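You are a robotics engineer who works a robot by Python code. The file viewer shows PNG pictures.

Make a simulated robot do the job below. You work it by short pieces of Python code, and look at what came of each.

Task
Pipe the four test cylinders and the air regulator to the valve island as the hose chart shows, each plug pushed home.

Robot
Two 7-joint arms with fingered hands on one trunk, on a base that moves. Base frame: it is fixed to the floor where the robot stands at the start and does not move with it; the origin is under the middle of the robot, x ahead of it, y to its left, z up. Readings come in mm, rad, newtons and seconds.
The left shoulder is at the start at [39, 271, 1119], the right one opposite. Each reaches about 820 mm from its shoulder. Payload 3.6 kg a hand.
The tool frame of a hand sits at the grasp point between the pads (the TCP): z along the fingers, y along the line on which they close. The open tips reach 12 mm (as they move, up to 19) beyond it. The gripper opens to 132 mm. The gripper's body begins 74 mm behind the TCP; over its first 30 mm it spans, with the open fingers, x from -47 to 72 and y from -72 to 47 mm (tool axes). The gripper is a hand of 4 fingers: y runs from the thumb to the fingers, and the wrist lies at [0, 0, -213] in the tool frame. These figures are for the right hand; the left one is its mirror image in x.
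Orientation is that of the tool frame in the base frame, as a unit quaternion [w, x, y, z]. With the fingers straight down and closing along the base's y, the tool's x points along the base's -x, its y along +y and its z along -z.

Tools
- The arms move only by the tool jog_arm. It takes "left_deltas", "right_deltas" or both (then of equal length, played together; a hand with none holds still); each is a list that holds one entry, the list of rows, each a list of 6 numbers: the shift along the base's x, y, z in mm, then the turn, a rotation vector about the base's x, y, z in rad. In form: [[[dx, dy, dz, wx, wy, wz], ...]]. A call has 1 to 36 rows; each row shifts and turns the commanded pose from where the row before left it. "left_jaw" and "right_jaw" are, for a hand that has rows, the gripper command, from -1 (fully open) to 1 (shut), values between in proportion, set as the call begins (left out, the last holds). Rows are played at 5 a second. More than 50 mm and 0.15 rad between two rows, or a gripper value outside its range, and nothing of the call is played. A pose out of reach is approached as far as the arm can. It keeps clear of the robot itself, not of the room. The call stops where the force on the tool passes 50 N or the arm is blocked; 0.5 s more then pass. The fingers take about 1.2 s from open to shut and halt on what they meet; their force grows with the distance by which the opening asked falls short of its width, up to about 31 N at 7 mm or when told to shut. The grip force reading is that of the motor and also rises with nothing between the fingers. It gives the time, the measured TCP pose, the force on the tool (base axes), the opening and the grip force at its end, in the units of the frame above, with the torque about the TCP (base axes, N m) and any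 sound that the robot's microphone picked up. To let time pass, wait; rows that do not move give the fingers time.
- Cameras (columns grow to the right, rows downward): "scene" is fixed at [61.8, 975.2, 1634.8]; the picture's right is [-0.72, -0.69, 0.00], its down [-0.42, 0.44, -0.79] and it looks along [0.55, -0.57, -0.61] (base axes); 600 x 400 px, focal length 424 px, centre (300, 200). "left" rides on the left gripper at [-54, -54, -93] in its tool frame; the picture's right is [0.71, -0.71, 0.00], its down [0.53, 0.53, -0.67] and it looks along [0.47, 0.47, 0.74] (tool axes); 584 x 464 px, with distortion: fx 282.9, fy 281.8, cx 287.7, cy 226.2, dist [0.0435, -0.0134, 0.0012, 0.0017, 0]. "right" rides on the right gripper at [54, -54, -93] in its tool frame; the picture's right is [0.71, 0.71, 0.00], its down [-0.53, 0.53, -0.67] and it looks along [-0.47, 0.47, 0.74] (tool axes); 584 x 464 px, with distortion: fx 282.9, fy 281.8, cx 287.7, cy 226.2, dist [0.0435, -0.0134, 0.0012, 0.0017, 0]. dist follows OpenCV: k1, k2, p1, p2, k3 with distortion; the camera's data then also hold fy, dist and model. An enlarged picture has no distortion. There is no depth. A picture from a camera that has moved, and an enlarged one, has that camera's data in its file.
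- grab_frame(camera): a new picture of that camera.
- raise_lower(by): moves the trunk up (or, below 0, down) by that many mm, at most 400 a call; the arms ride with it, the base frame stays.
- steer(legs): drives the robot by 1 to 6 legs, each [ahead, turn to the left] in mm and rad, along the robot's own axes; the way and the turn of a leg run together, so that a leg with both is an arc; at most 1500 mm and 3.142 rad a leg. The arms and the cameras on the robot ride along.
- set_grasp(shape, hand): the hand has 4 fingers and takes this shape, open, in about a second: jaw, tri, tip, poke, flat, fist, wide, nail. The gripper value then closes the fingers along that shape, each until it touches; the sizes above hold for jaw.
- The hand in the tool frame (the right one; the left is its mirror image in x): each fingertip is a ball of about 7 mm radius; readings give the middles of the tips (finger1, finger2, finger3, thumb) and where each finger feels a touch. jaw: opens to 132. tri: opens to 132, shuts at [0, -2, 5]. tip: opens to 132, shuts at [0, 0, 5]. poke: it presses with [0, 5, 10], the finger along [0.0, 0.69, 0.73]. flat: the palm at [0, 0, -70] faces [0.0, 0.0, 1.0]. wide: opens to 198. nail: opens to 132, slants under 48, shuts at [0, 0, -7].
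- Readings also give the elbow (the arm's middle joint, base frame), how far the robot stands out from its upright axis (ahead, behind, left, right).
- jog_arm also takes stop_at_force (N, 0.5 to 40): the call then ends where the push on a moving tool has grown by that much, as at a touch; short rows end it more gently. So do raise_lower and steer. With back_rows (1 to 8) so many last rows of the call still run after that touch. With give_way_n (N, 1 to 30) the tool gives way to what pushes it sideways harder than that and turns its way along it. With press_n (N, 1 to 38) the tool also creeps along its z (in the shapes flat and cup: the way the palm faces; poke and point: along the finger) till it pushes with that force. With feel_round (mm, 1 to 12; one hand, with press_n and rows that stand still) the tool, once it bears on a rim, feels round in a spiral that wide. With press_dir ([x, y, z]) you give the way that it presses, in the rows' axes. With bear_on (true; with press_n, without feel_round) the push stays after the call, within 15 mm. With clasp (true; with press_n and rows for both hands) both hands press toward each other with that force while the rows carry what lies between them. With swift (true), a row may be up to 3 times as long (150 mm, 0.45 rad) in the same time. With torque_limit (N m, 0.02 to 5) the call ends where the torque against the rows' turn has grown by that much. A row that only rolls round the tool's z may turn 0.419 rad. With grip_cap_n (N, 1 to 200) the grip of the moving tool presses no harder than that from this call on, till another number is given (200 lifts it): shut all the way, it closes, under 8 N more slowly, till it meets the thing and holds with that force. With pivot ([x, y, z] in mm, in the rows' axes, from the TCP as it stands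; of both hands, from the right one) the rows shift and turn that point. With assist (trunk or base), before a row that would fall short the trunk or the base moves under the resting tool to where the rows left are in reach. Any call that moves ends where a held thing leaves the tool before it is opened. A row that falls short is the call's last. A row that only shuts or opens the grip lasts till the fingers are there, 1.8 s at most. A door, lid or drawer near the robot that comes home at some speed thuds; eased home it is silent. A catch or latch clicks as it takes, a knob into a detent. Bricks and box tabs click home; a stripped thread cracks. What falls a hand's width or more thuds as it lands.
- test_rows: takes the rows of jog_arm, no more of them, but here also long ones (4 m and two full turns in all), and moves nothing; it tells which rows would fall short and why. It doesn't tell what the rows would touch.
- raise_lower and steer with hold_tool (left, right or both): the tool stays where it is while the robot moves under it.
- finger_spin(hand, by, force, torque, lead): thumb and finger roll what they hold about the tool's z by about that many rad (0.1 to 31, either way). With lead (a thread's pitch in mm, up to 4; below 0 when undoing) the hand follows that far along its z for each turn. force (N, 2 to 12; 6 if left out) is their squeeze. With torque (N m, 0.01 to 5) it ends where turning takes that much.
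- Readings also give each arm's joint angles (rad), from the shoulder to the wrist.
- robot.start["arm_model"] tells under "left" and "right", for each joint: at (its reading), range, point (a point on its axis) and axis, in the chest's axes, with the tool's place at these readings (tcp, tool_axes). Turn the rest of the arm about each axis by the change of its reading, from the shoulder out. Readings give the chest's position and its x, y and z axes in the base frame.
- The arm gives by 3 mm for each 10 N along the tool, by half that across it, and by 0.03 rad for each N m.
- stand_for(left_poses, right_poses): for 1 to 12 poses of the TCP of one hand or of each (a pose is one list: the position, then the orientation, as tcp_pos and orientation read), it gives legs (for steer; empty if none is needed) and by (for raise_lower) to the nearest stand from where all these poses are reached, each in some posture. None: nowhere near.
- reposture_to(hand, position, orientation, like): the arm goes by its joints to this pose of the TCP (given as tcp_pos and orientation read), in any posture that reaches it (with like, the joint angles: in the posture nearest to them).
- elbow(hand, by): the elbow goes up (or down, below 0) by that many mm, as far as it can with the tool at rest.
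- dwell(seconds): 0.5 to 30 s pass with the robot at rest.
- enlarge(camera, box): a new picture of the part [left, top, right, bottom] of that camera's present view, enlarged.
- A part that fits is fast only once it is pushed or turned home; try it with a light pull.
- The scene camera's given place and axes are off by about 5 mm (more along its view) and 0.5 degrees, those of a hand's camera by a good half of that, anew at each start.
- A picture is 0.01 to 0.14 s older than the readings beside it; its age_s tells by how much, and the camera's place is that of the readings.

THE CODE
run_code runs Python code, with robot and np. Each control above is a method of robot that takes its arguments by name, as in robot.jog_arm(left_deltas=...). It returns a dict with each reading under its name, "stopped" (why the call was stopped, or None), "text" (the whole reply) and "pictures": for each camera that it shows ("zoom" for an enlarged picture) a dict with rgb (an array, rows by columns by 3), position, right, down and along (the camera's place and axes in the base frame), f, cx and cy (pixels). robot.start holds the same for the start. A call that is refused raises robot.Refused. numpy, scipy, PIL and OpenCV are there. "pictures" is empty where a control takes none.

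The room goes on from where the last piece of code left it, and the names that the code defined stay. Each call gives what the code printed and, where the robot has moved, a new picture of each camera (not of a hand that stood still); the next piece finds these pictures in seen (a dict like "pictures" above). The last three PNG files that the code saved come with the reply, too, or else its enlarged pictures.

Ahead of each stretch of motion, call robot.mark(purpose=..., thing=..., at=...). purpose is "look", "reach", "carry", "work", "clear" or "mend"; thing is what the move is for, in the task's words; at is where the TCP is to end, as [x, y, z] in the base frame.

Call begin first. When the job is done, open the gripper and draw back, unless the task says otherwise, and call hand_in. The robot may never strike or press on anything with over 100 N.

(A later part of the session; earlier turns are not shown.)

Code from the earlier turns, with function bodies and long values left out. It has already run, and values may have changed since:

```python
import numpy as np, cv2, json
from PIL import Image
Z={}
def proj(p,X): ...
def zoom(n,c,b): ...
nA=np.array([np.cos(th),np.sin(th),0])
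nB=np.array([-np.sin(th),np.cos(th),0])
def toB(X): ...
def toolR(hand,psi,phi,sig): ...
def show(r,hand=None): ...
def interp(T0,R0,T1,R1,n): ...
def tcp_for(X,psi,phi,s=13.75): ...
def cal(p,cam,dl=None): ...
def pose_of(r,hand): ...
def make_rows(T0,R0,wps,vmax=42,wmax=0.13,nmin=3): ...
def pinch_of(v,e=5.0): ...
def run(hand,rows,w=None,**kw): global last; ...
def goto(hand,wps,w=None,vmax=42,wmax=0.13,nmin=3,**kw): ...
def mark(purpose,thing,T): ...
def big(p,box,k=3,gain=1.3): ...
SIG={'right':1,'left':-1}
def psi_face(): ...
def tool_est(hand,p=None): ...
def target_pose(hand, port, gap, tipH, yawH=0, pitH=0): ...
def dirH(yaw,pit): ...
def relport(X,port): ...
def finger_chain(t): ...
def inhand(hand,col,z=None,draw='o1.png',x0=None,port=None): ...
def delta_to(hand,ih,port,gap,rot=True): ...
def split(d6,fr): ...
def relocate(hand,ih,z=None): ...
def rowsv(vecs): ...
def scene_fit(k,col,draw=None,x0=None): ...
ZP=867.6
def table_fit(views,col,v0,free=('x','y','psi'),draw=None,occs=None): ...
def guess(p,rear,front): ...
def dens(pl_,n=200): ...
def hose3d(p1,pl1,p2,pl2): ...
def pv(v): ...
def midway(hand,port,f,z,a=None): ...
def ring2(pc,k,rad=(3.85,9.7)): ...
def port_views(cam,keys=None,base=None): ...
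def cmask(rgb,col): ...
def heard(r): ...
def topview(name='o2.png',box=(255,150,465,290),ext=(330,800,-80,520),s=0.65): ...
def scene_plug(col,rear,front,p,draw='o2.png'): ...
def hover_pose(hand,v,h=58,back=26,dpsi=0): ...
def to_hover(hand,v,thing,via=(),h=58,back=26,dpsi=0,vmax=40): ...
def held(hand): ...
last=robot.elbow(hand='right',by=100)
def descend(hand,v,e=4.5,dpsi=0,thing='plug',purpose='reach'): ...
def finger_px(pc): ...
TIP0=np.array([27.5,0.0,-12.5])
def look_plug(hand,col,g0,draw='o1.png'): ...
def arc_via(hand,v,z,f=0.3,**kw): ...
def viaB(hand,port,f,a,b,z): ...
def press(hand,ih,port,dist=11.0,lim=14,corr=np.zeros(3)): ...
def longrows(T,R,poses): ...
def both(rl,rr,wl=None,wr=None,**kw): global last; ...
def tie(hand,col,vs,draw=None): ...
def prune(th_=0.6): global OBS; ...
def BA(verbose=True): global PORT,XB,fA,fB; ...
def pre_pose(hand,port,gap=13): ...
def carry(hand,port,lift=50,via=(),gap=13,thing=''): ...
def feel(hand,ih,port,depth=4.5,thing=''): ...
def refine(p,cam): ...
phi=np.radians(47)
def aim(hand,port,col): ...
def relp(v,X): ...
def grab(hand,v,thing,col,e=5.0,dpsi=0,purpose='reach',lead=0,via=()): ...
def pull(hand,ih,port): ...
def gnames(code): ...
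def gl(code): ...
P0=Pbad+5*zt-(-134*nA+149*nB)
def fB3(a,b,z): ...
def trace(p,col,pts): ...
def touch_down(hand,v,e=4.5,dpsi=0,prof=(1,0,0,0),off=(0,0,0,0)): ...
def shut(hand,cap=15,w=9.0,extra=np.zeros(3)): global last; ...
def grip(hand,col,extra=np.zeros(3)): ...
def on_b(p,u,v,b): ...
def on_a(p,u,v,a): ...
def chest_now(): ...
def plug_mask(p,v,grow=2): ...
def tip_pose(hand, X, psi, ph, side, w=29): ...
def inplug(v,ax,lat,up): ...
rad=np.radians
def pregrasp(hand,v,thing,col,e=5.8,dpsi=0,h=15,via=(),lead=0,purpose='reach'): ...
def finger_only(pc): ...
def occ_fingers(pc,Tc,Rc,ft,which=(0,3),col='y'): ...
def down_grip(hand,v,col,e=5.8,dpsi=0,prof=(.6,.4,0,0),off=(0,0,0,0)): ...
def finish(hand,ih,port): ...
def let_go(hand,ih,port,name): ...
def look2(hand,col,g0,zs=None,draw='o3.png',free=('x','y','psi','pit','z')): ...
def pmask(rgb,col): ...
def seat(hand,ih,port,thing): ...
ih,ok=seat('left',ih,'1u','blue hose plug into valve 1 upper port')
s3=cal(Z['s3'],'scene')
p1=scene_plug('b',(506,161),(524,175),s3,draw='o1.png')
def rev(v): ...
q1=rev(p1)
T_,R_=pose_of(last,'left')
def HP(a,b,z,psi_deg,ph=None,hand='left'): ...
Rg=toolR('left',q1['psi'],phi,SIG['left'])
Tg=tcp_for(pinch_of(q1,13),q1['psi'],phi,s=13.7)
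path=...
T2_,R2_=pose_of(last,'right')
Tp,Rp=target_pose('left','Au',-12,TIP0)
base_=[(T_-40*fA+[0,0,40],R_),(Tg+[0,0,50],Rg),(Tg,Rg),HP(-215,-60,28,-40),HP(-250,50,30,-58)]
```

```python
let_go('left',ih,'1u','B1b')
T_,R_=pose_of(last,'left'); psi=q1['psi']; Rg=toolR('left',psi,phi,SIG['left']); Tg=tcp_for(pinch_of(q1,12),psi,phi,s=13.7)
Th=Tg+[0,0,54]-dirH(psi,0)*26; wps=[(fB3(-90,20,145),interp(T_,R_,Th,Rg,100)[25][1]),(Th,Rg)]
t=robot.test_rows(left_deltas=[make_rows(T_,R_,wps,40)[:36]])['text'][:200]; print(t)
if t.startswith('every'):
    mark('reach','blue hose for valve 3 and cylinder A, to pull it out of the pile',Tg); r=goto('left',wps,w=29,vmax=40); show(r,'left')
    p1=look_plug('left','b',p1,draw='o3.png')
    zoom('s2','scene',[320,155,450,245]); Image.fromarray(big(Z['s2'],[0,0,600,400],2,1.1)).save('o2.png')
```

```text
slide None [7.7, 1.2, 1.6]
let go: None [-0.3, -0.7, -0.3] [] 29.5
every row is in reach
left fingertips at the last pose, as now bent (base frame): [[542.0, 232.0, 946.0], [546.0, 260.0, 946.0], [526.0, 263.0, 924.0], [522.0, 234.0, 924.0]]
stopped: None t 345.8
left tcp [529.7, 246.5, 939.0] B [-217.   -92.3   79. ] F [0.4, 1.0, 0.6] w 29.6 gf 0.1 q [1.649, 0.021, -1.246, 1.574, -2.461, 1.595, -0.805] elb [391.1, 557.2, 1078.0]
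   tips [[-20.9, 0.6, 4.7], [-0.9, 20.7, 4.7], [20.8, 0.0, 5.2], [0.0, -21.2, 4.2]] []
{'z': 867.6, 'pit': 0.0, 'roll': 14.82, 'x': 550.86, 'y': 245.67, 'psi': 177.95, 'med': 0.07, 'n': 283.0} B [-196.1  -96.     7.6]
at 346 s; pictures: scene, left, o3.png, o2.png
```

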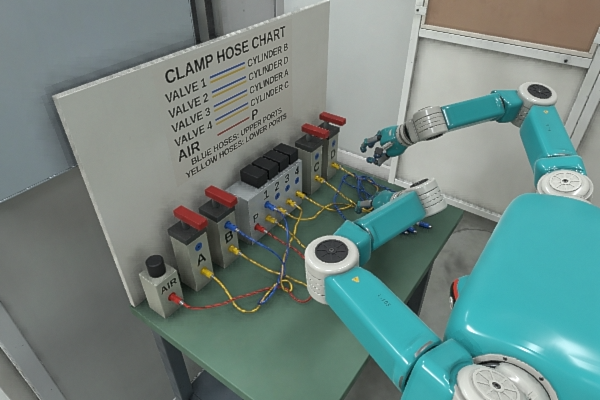

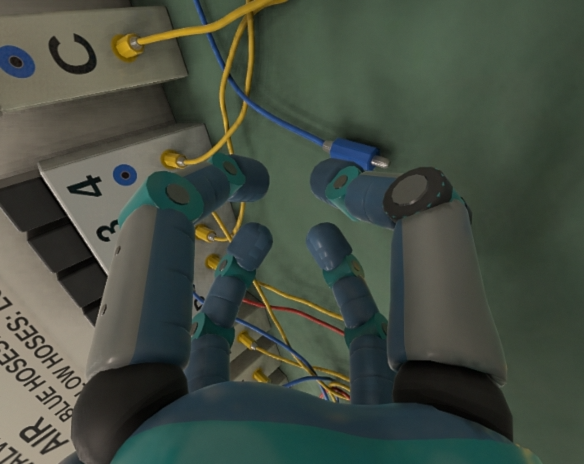

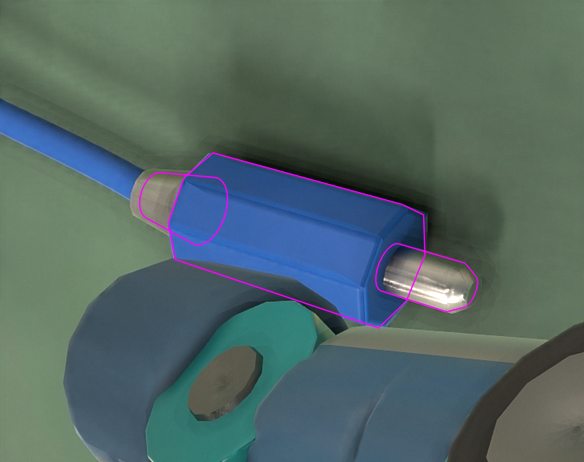

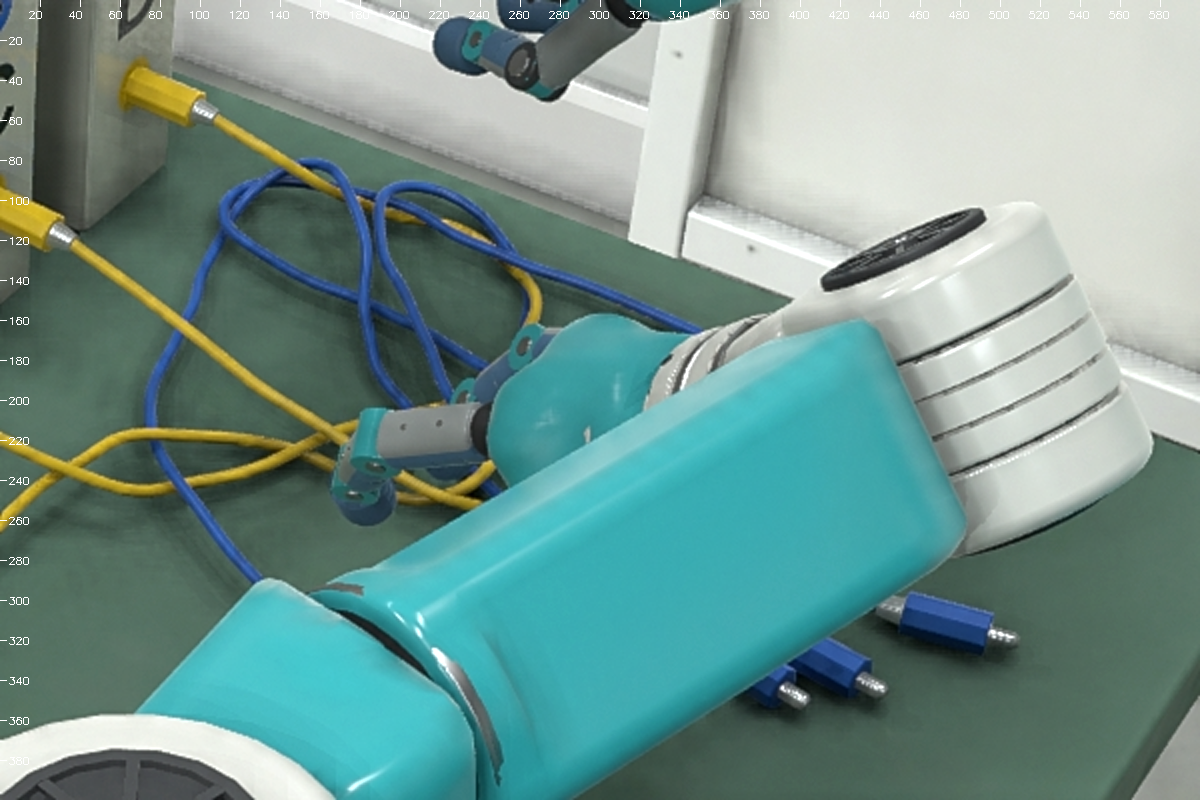

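```python
q1=rev(p1); print(np.degrees(q1['psi']))
r=pregrasp('left',q1,'blue hose for valve 3 and cylinder A, to pull it out of the pile','b',e=10,h=16)
tz=touch_down('left',q1,10.0)
if tz<ZP+2.2:
    r=shut('left',cap=18); print(held('left'))
zoom('s2','scene',[320,155,450,245]); Image.fromarray(big(Z['s2'],[0,0,600,400],2,1.1)).save('o2.png')
zr=robot.enlarge(camera='left',box=[221,125,381,260])['pictures']['zoom']; Image.fromarray(np.clip(zr['rgb']*1.4,0,255).astype(np.uint8)).save('o1.png')
```

```text
-2.052834084392568
stopped in row 10 (left hand): the force on the tool changed by as much as was asked; the commanded pose now lies on the row's line, as far along as the tool got []
down: axial 1.4 lateral 2.1 up 0.5 F [0.8, 0.5, 2.0] touch [None, None, [26.3, -3.1, 8.9], [4.8, -20.8, 12.7]] rear tips z [867.3 867.9]
shut: w 18.0 gf 12.1 tips [[-6.5, 0.0, 0.9], [-0.6, 4.9, -0.5], [15.6, 0.0, 4.1], [0.0, -15.5, 5.2]] F [1.1, -0.6, 0.2] [None, None, [13.2, -4.2, 5.2], [2.7, -12.6, 5.2]]
True
at 351 s; pictures: scene, left, o2.png, o1.png
```

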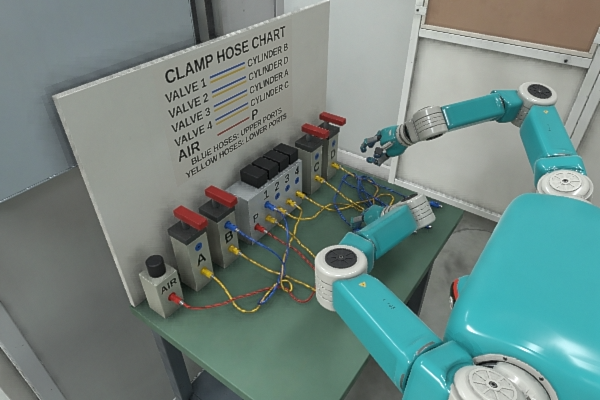

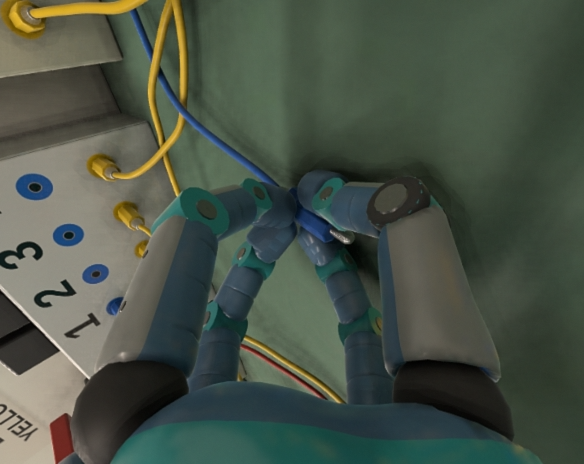

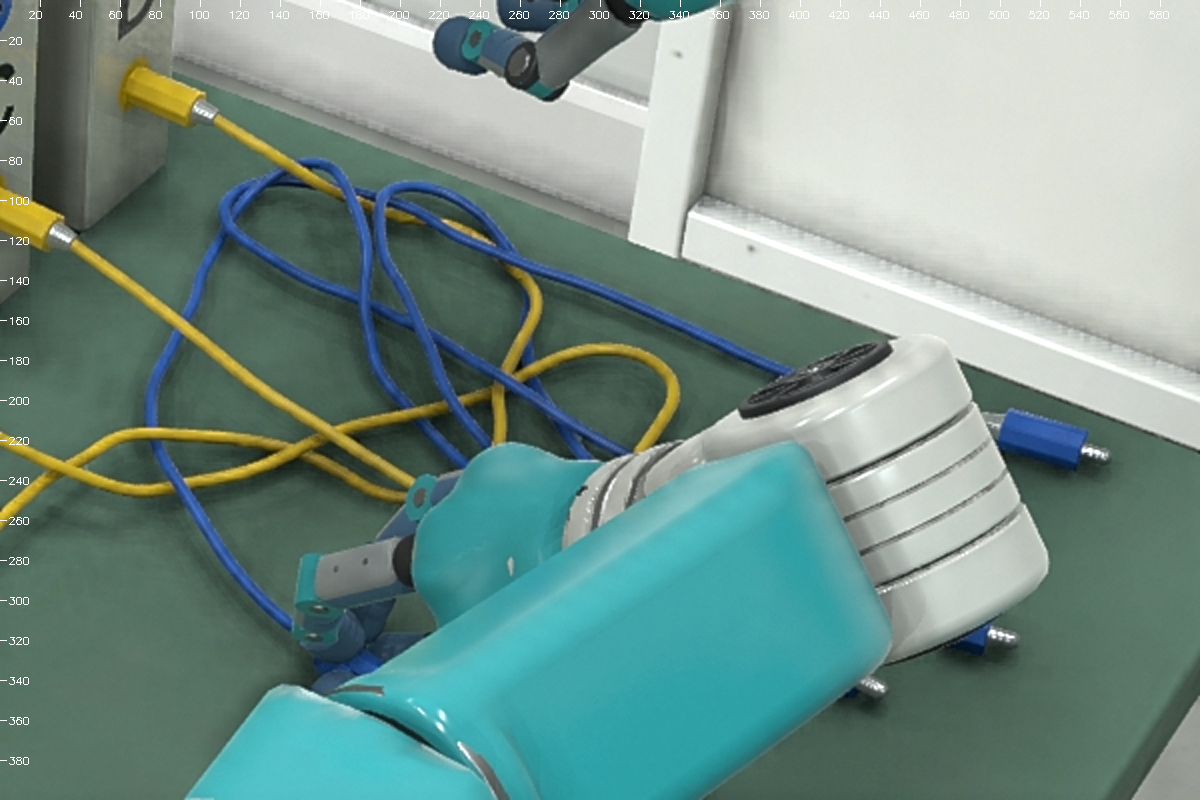

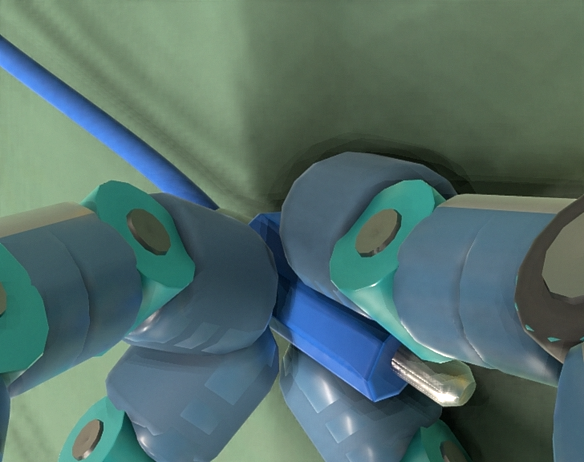

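```python
def pile(n='s2',box=[300,155,450,255],f='o2.png'):
    zoom(n,'scene',box); Image.fromarray(big(Z[n],[0,0,600,400],2,1.1)).save(f)
wps=[HP(-208,-68,17,-22),HP(-238,15,20,-46)]
mark('work','pull the blue hose out of the pile',HP(-270,450,60,-55)[0])
r=goto('left',wps,vmax=16,wmax=0.1); show(r,'left'); print(held('left'))
pile(); pr=robot.grab_frame(camera='right')['pictures']['right']; Image.fromarray(big(pr,[0,0,420,300],3,1.3)).save('o1.png')
```

```text
stopped: None t 353.5
left tcp [497.0, 346.7, 891.1] B [-236.1   11.3   31.1] F [0.5, -0.3, 0.5] w 18.0 gf 12.3 q [1.485, 0.607, -1.408, 2.075, -2.407, 0.949, -1.255] elb [374.6, 745.3, 1076.3]
   tips [[-6.5, 0.0, 0.9], [-0.2, 6.9, -0.1], [15.6, 0.0, 4.1], [0.0, -15.5, 5.2]] [('left_touch', [None, None, [13.8, -3.3, 4.3], [2.4, -12.1, 4.9]])]
True
at 353 s; pictures: scene, left, o2.png, o1.png
```

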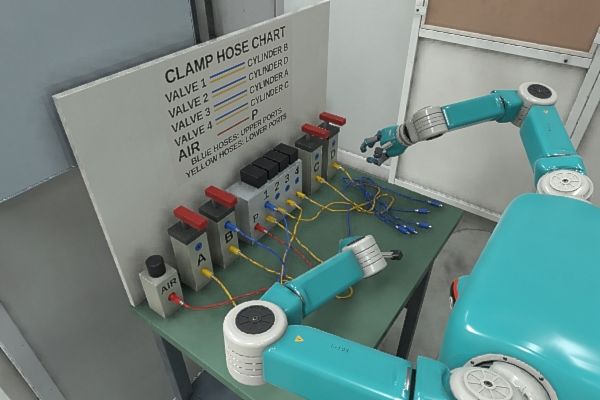

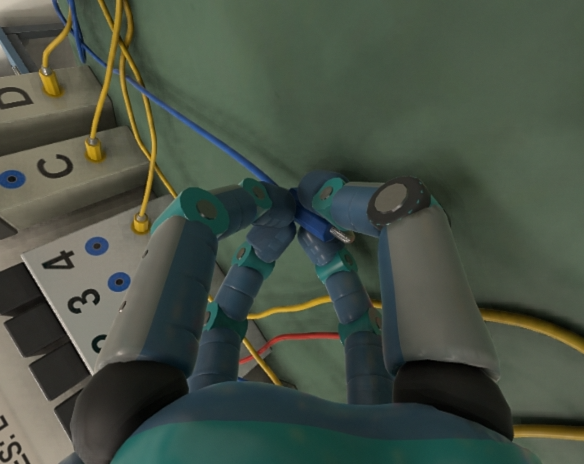

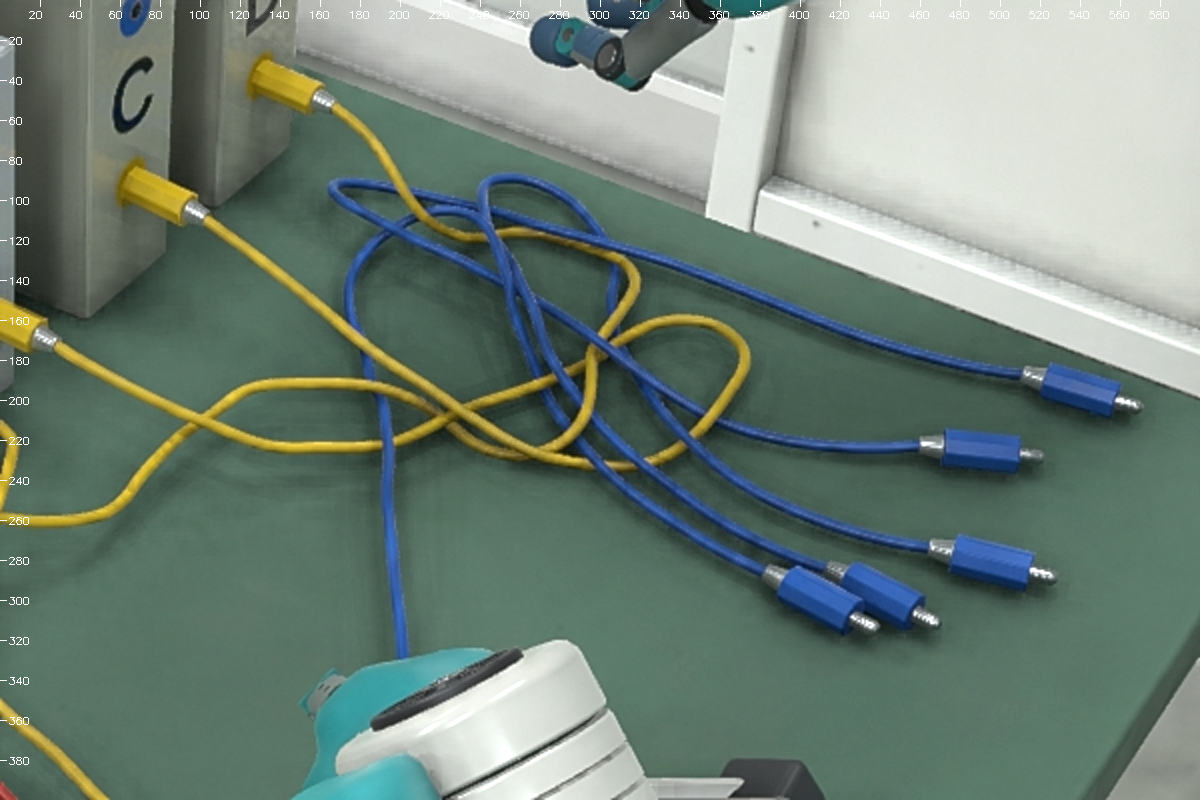

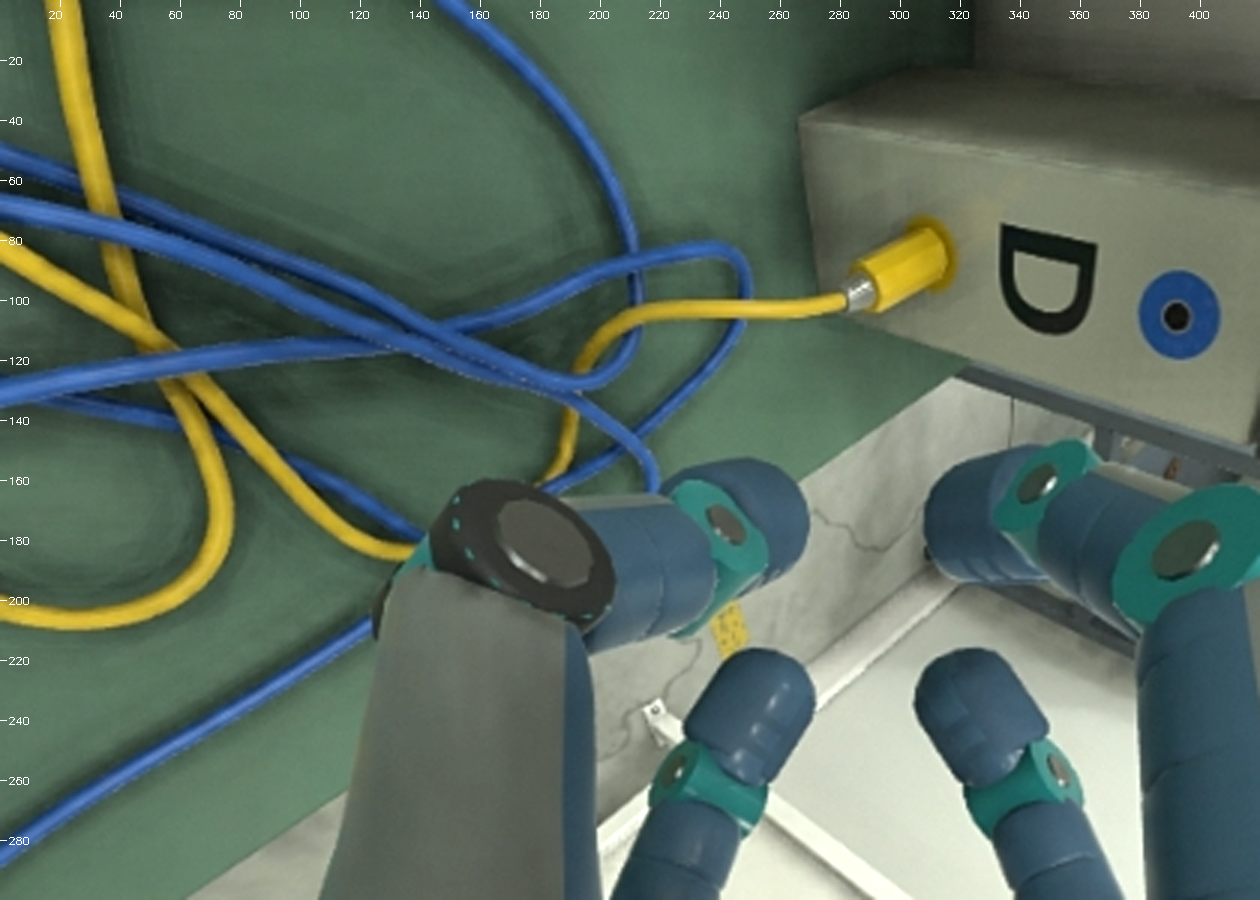

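```python
r=goto('left',[HP(-252,95,24,-56)],vmax=14,wmax=0.1); show(r,'left'); print(held('left'))
pile(); pr=robot.grab_frame(camera='right')['pictures']['right']; Image.fromarray(big(pr,[0,0,420,300],3,1.3)).save('o1.png')
```

```text
stopped: None t 355.5
left tcp [472.8, 425.5, 895.6] B [-249.6   92.6   35.6] F [0.1, -0.3, -1.0] w 18.0 gf 12.5 q [1.475, 0.937, -1.464, 2.234, -2.241, 0.682, -1.548] elb [322.1, 829.0, 1105.4]
   tips [[-6.5, 0.0, 0.9], [-0.2, 6.9, -0.1], [15.6, 0.0, 4.1], [0.0, -15.5, 5.2]] [('left_touch', [None, None, [13.1, -3.0, 4.2], [2.0, -11.9, 4.6]])]
True
at 356 s; pictures: scene, left, o2.png, o1.png
```

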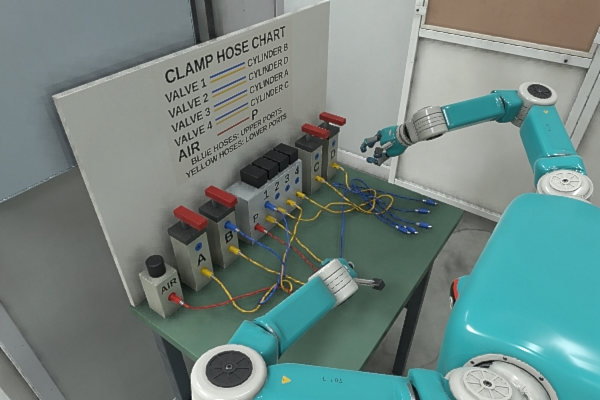

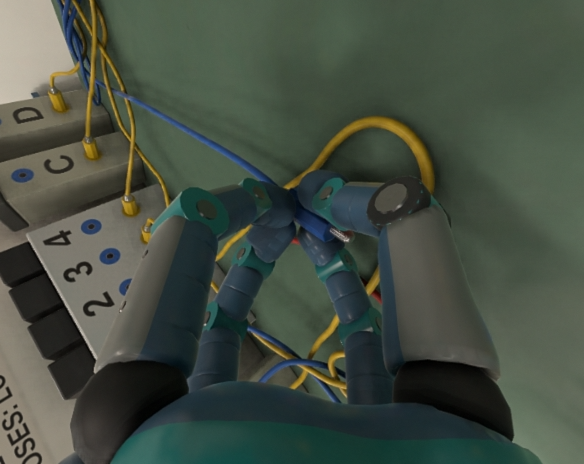

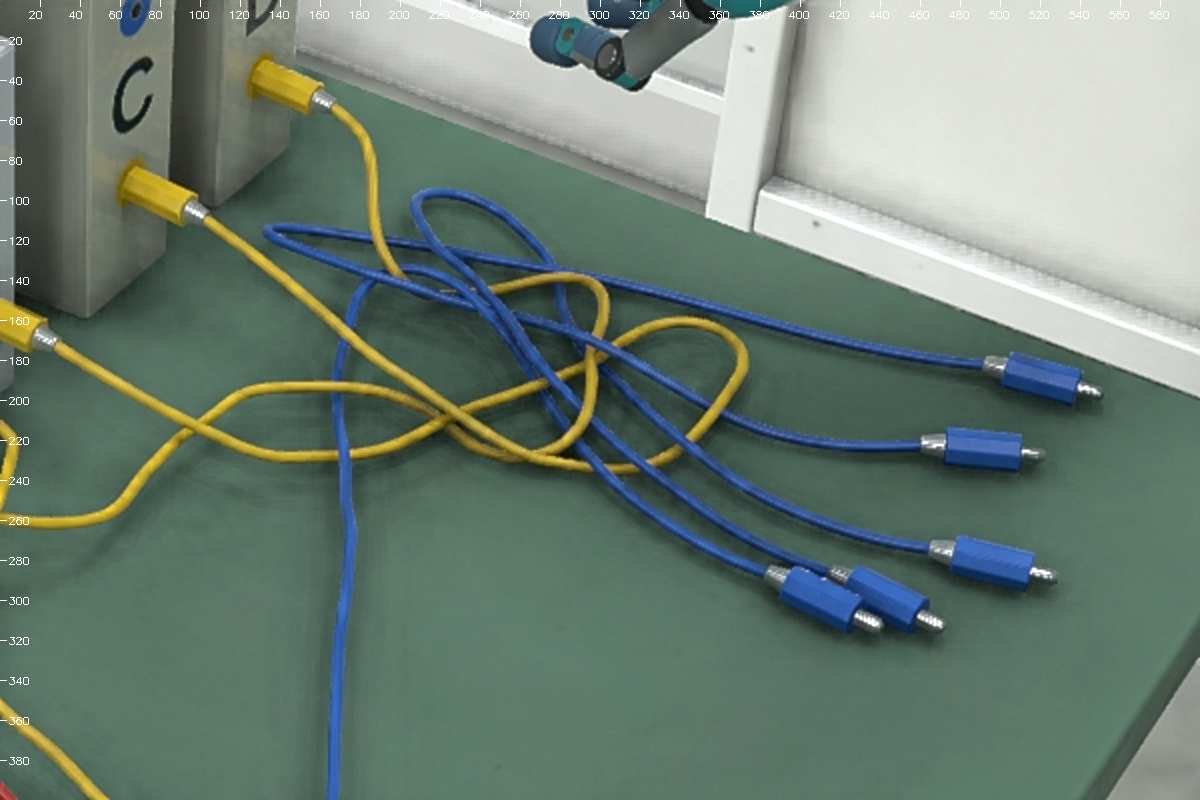

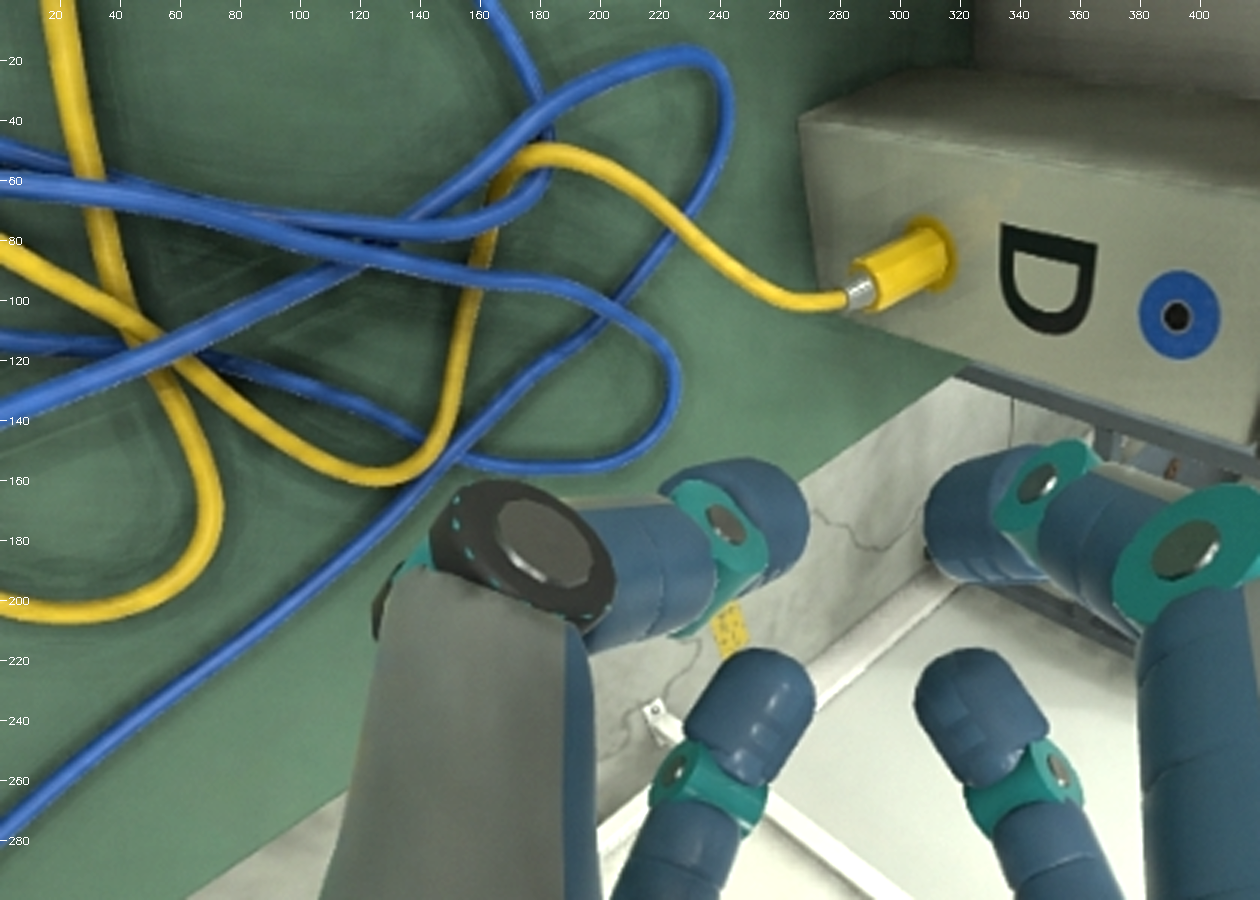

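```python
z_=zoom('s5','scene',[338,172,400,220]); Image.fromarray(big(z_,[0,0,600,400],2,1.2)).save('o1.png')
z_=zoom('r2','right',[0,0,260,230]); Image.fromarray(big(z_,[0,0,z_['rgb'].shape[1],z_['rgb'].shape[0]],2,1.3)).save('o2.png')
def orthoB(p,z,a0,a1,b0,b1,s=0.3):
    A,B=np.meshgrid(np.arange(a1,a0,-s),np.arange(b1,b0,-s),indexing='ij'); X=P0+A[...,None]*nA+B[...,None]*nB+np.array([0,0,z])
    uv=proj(p,X.reshape(-1,3)).reshape(A.shape+(2,)).astype(np.float32); im=cv2.remap(np.clip(p['rgb']*1.15,0,255).astype(np.uint8),uv[...,0],uv[...,1],cv2.INTER_CUBIC)
    for a in range(int(np.ceil(a0/20))*20,a1,20):
        y=int((a1-a)/s); cv2.putText(im,str(a),(2,y+4),0,0.4,(255,255,255),1)
        for b in range(int(np.ceil(b0/20))*20,b1,20): cv2.drawMarker(im,(int((b1-b)/s),y),(255,255,255),cv2.MARKER_CROSS,5,1)
    for b in range(int(np.ceil(b0/20))*20,b1,20): cv2.putText(im,str(b),(int((b1-b)/s)-16,12),0,0.4,(255,255,255),1)
    return im
Image.fromarray(orthoB(cal(Z['s2'],'scene'),8,-350,-30,-380,-60,0.33)).save('o3.png')
```

```text
at 356 s; pictures: o1.png, o2.png, o3.png
```

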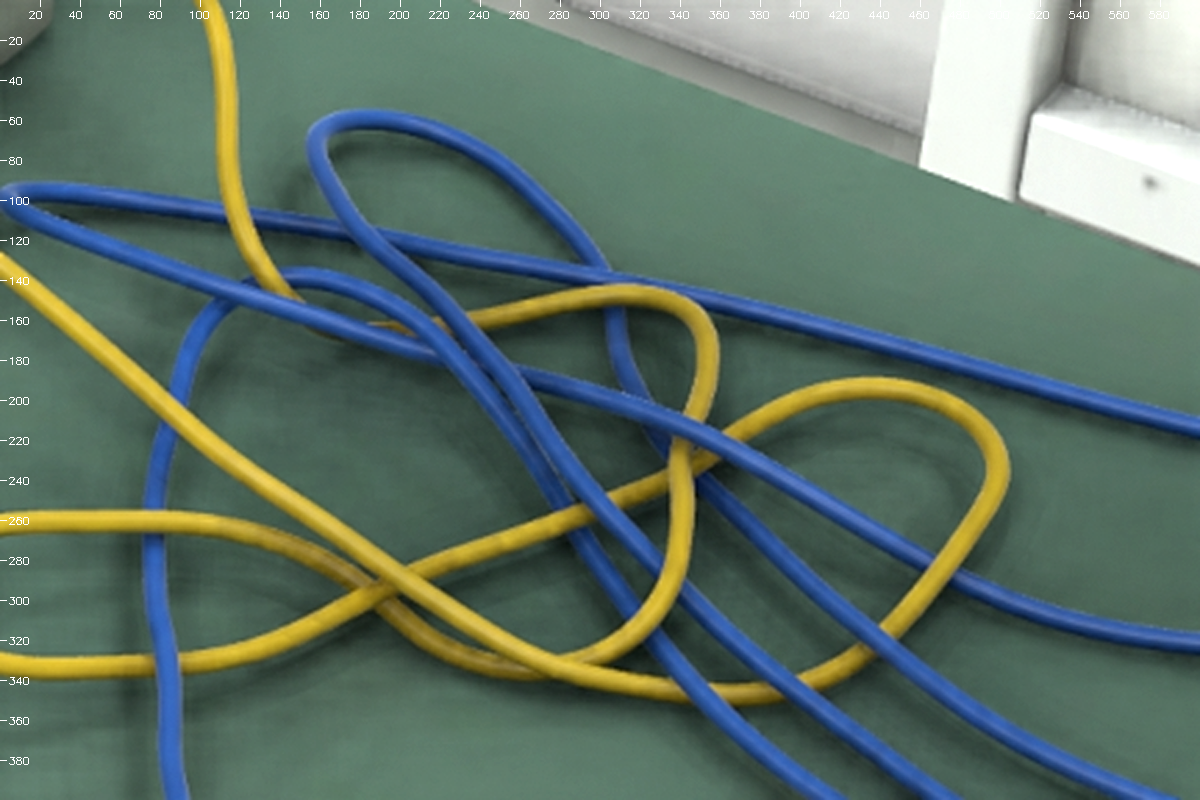

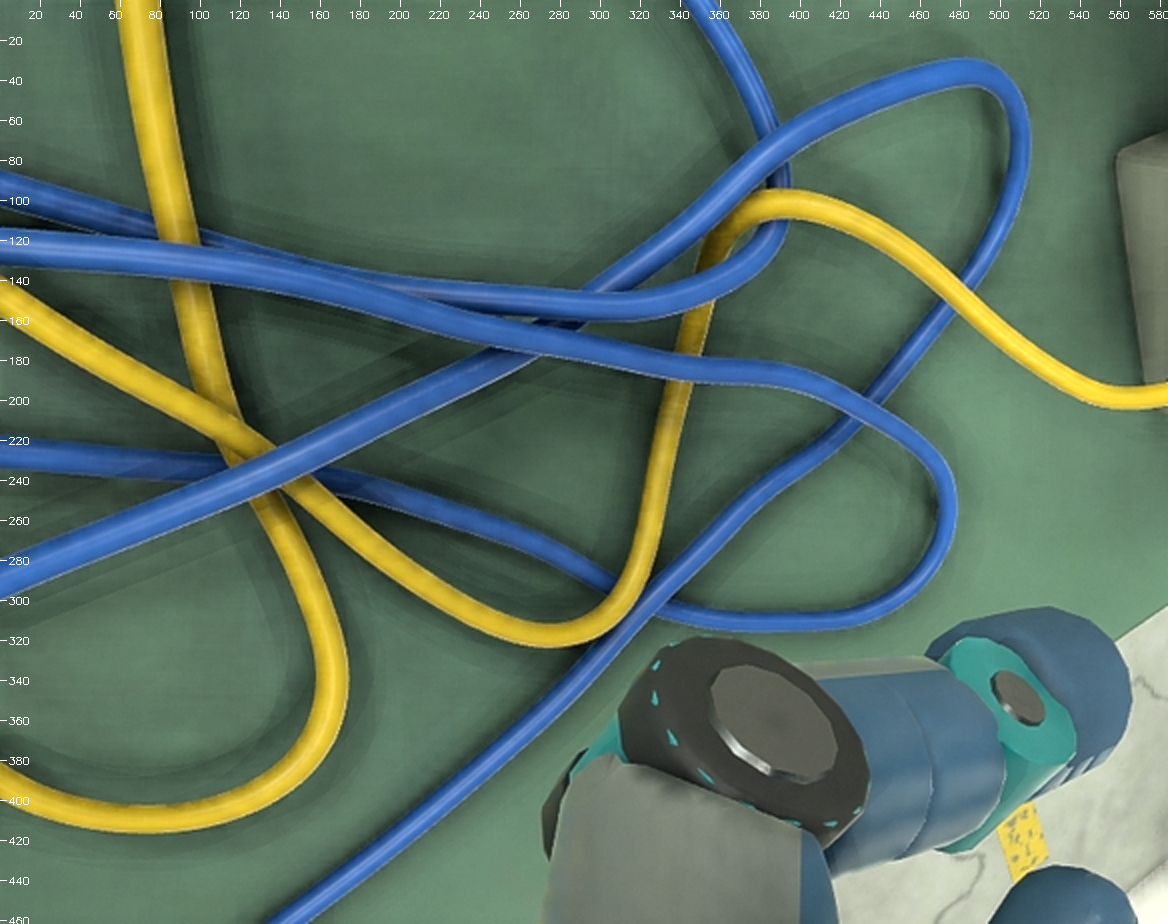

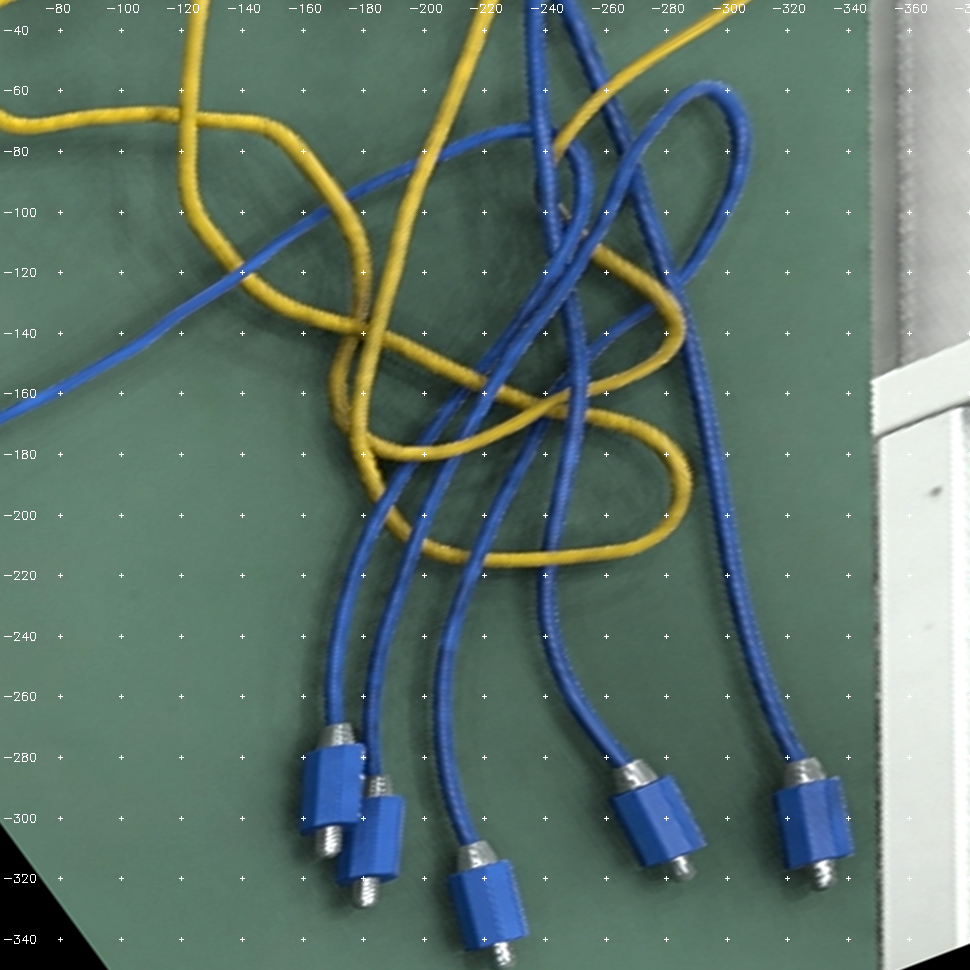

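```python
s5=cal(Z['s5'],'scene'); r2=cal(Z['r2'],'right')
for nm,sp,rp in (('BH3',[(300,196),(320,203),(343,213),(365,226),(390,241)],[(260,175),(200,203),(140,233),(70,262),(0,290)]),('Y3',[(353,180),(346,210),(341,236),(341,270),(330,302)],[(270,318),(220,300),(170,262),(120,218),(60,183),(0,148)]),('Y4',[(290,258),(320,245),(345,233),(375,212)],[(70,0),(85,100),(105,190),(125,240),(155,290),(168,340)]),('BH1',[(190,147),(215,168),(250,205),(280,250),(315,305)],[(390,110),(370,138),(320,153),(200,144),(100,121),(0,93)])):
    print(nm); hose3d(s5,sp,r2,rp)
T2_,R2_=pose_of(last,'right'); print(np.degrees(np.arctan2(R2_[1,2],R2_[0,2])),np.degrees(np.arccos(-R2_[2,2])),last['right_joint angles'])
for ps in (10,100,190):
    Rv=toolR('right',rad(ps),rad(3),SIG['right']); X=fB3(-165,-238,24)
    print(ps,robot.test_rows(right_deltas=[longrows(T2_,R2_,[(X+[0,0,60],toolR('right',rad(ps/2),rad(10),SIG['right'])),(X+[0,0,30],Rv),(X,Rv)])])['text'][:160])
```

```text
BH3
[-148.8 -236.2   19.9] 0.2
[-156.3 -237.1   19.7] 0.1
[-164.9 -238.2   18.5] 0.2
[-173.3 -239.3   15.8] 0.0
[-183.  -240.2   13.1] 0.1
Y3
[-147.7 -281.5   -0.7] 0.0
[-174.2 -219.8   35.2] 0.0
[-168.1 -232.1   13.5] 0.3
[-171.7 -227.8    2.7] 0.0
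[-174.9 -214.9   -1.8] 3.9
Y4
[-159.2 -211.9   12.4] 0.1
[-164.5 -223.6   13.2] 0.1
[-168.2 -234.8   13.2] 0.1
[-170.5 -252.8   12.4] 0.0
BH1
[-103.7 -236.5   21.6] 0.3
[-115.1 -235.2   18. ] 0.1
[-133.5 -228.8   13.6] 0.0
[-151.6 -219.2    7.8] 0.1
[-173.  -207.2    1. ] 1.9
0.3085323611065981 47.10184317104039 [1.428, 1.497, -1.178, 2.189, 1.004, -1.241, 2.1]
10 every row is in reach
right fingertips at the last pose, as now bent (base frame): [[613.0, 127.0, 879.0], [618.0, 98.0, 879.0], [589.0, 92.0, 876.0], [584.0, 1
100 every row is in reach
right fingertips at the last pose, as now bent (base frame): [[584.0, 122.0, 879.0], [613.0, 127.0, 879.0], [618.0, 98.0, 876.0], [589.0, 
190 every row is in reach
right fingertips at the last pose, as now bent (base frame): [[589.0, 92.0, 879.0], [584.0, 122.0, 879.0], [613.0, 127.0, 876.0], [618.0,
at 356 s; pictures: scene
```

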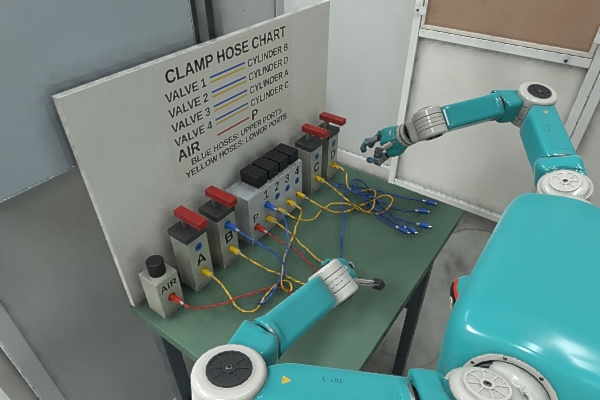

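```python
Rv=toolR('right',psi_face(),rad(2),SIG['right']); Xp=fB3(-166,-238.5,0)
mark('work','hold the other hoses down at their crossing',Xp+[0,0,26])
r=goto('right',[(Xp+[0,0,100],interp(T2_,R2_,Xp,Rv,100)[65][1]),(Xp+[0,0,46],Rv)],w=2,vmax=30,grip_cap_n=15); show(r,'right')
Te,Re=tool_est('right'); print(toB(Te+Re@np.array([0,0,5])))
z_=zoom('r2','right',[130,60,450,320]); Image.fromarray(big(z_,[0,0,z_['rgb'].shape[1],z_['rgb'].shape[0]],2,1.3)).save('o1.png')
z_=zoom('s5','scene',[338,172,400,220]); Image.fromarray(big(z_,[0,0,600,400],2,1.2)).save('o2.png')
```

```text
stopped: None t 357.8
right tcp [600.0, 109.1, 905.5] B [-165.5 -237.9   45.5] F [0.7, -0.7, 0.9] w 0.0 gf 14.6 q [1.454, 1.23, -1.285, 1.744, 1.674, -1.492, 1.609] elb [407.6, -113.8, 1133.9]
   tips [[6.8, -0.2, 5.9], [-0.5, 5.6, 5.3], [-6.1, 0.2, 5.9], [0.1, -5.0, 5.7]] []
[-165.7 -238.    40.3]
at 358 s; pictures: scene, right, o1.png, o2.png
```

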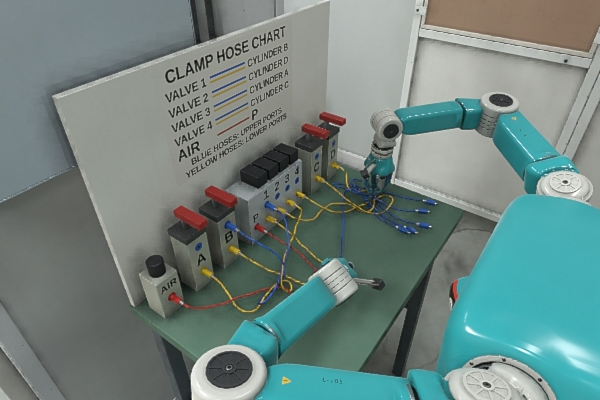

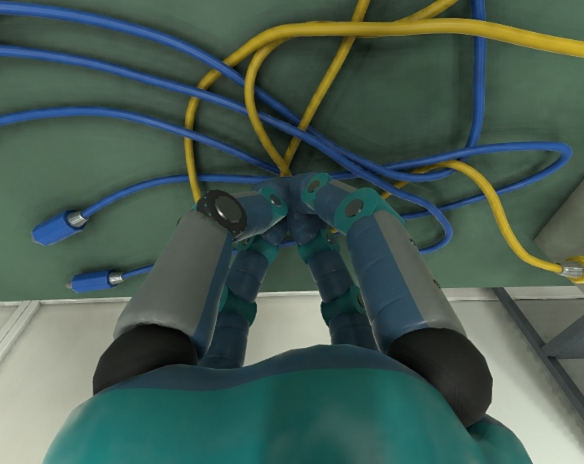

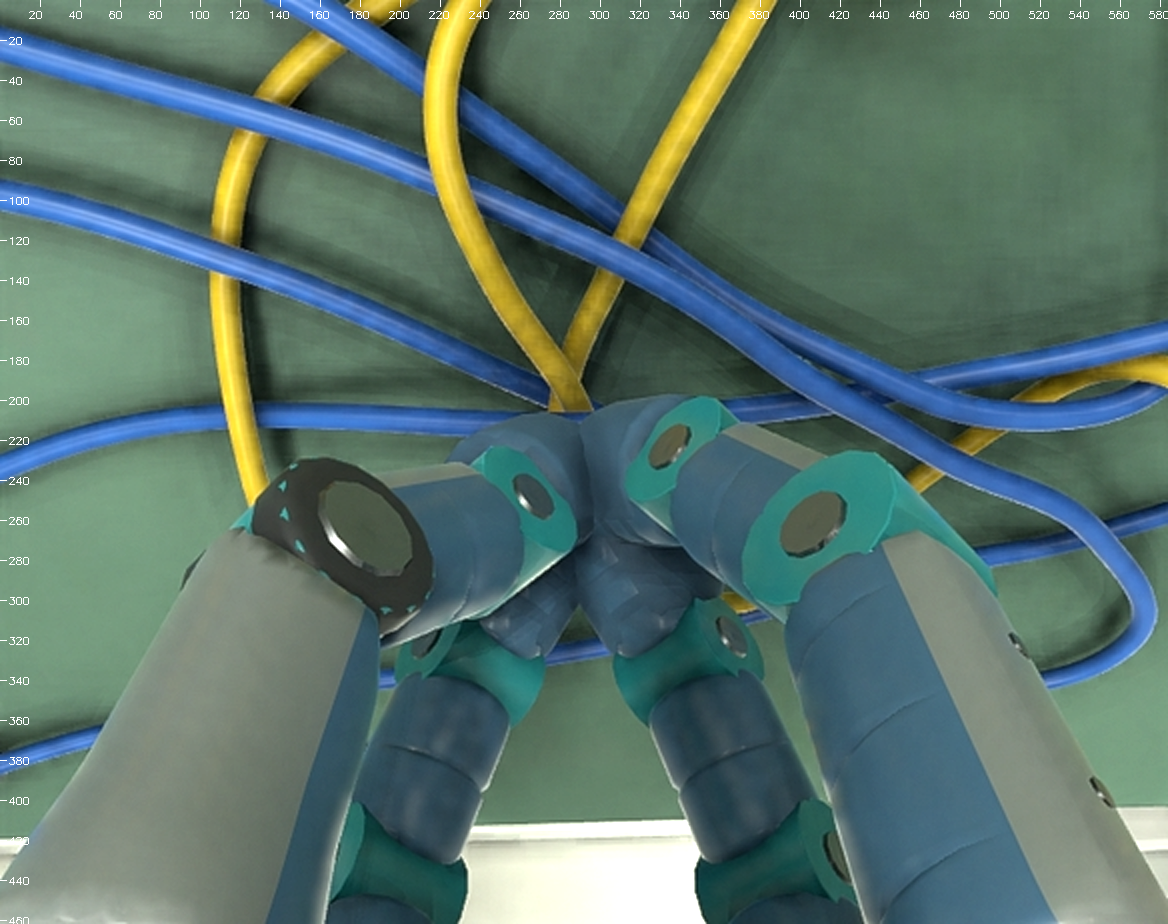

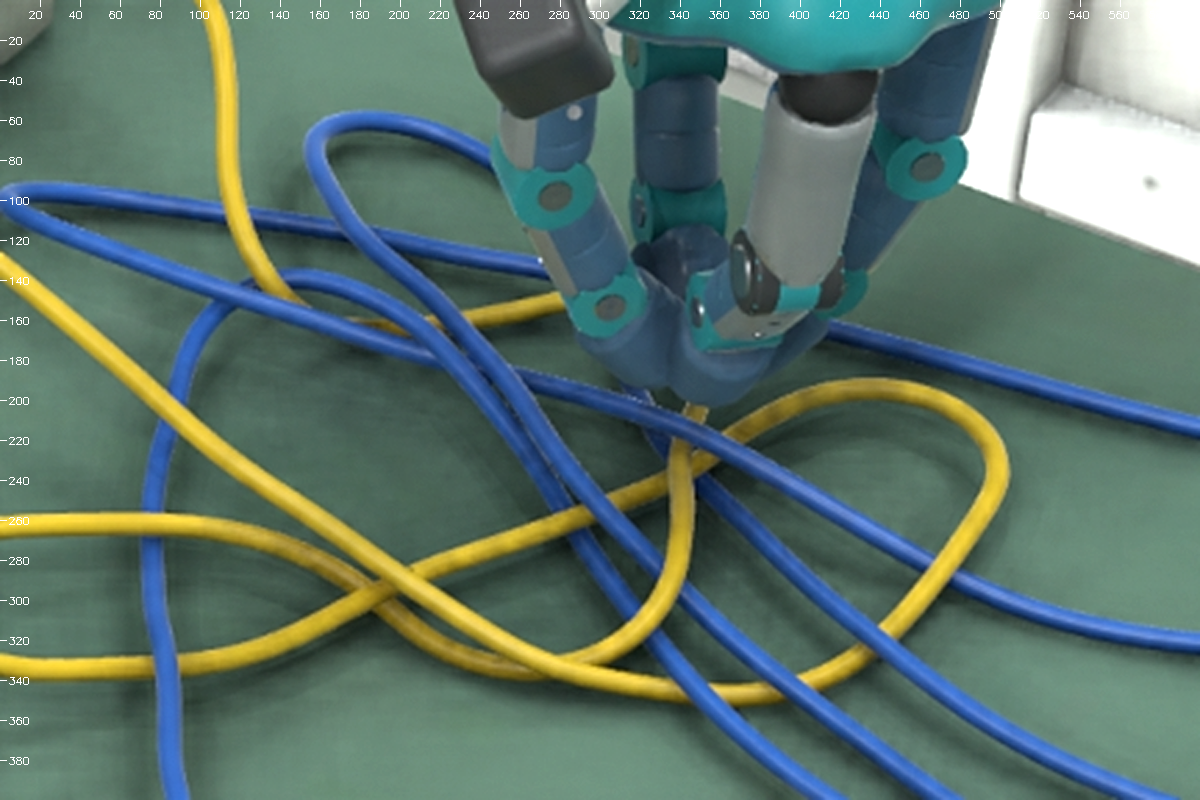

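```python
r=run('right',rowsv([[0,0,-5],[0,0,-5],[0,0,-4]]+[[0,0,-2.0]]*10),stop_at_force=6); show(r,'right'); print(r['stopped'])
if r['right_wrist_force'][2]<5:
    r=run('right',rowsv([[0,0,0]]*3),press_n=7,bear_on=True); show(r,'right')
z_=zoom('r2','right',[130,60,450,320]); Image.fromarray(big(z_,[0,0,z_['rgb'].shape[1],z_['rgb'].shape[0]],2,1.3)).save('o1.png')
z_=zoom('s5','scene',[338,172,400,220]); Image.fromarray(big(z_,[0,0,600,400],2,1.2)).save('o2.png')
```

```text
stopped: stopped in row 12 (right hand): the force on the tool changed by as much as was asked; the commanded pose now lies on the row's line, as far along as the tool got t 360.6
right tcp [601.1, 109.5, 881.3] B [-164.4 -237.6   21.3] F [1.5, -0.1, 2.3] w 0.0 gf 15.3 q [1.412, 1.218, -1.293, 1.747, 1.635, -1.452, 1.616] elb [407.2, -112.6, 1119.4]
   tips [[6.8, -0.2, 5.9], [-0.6, 4.8, 5.1], [-6.1, 0.2, 5.9], [0.1, -5.0, 5.7]] []
stopped in row 12 (right hand): the force on the tool changed by as much as was asked; the commanded pose now lies on the row's line, as far along as the tool got
stopped: None t 361.4
right tcp [601.3, 109.3, 880.1] B [-164.2 -237.8   20.1] F [0.0, -0.6, 5.8] w 0.0 gf 14.7 q [1.41, 1.216, -1.293, 1.749, 1.632, -1.45, 1.616] elb [407.2, -112.6, 1119.4]
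   tips [[6.8, -0.2, 5.9], [-0.6, 4.8, 5.1], [-6.1, 0.2, 5.9], [0.1, -5.0, 5.7]] []
at 361 s; pictures: scene, right, o1.png, o2.png
```

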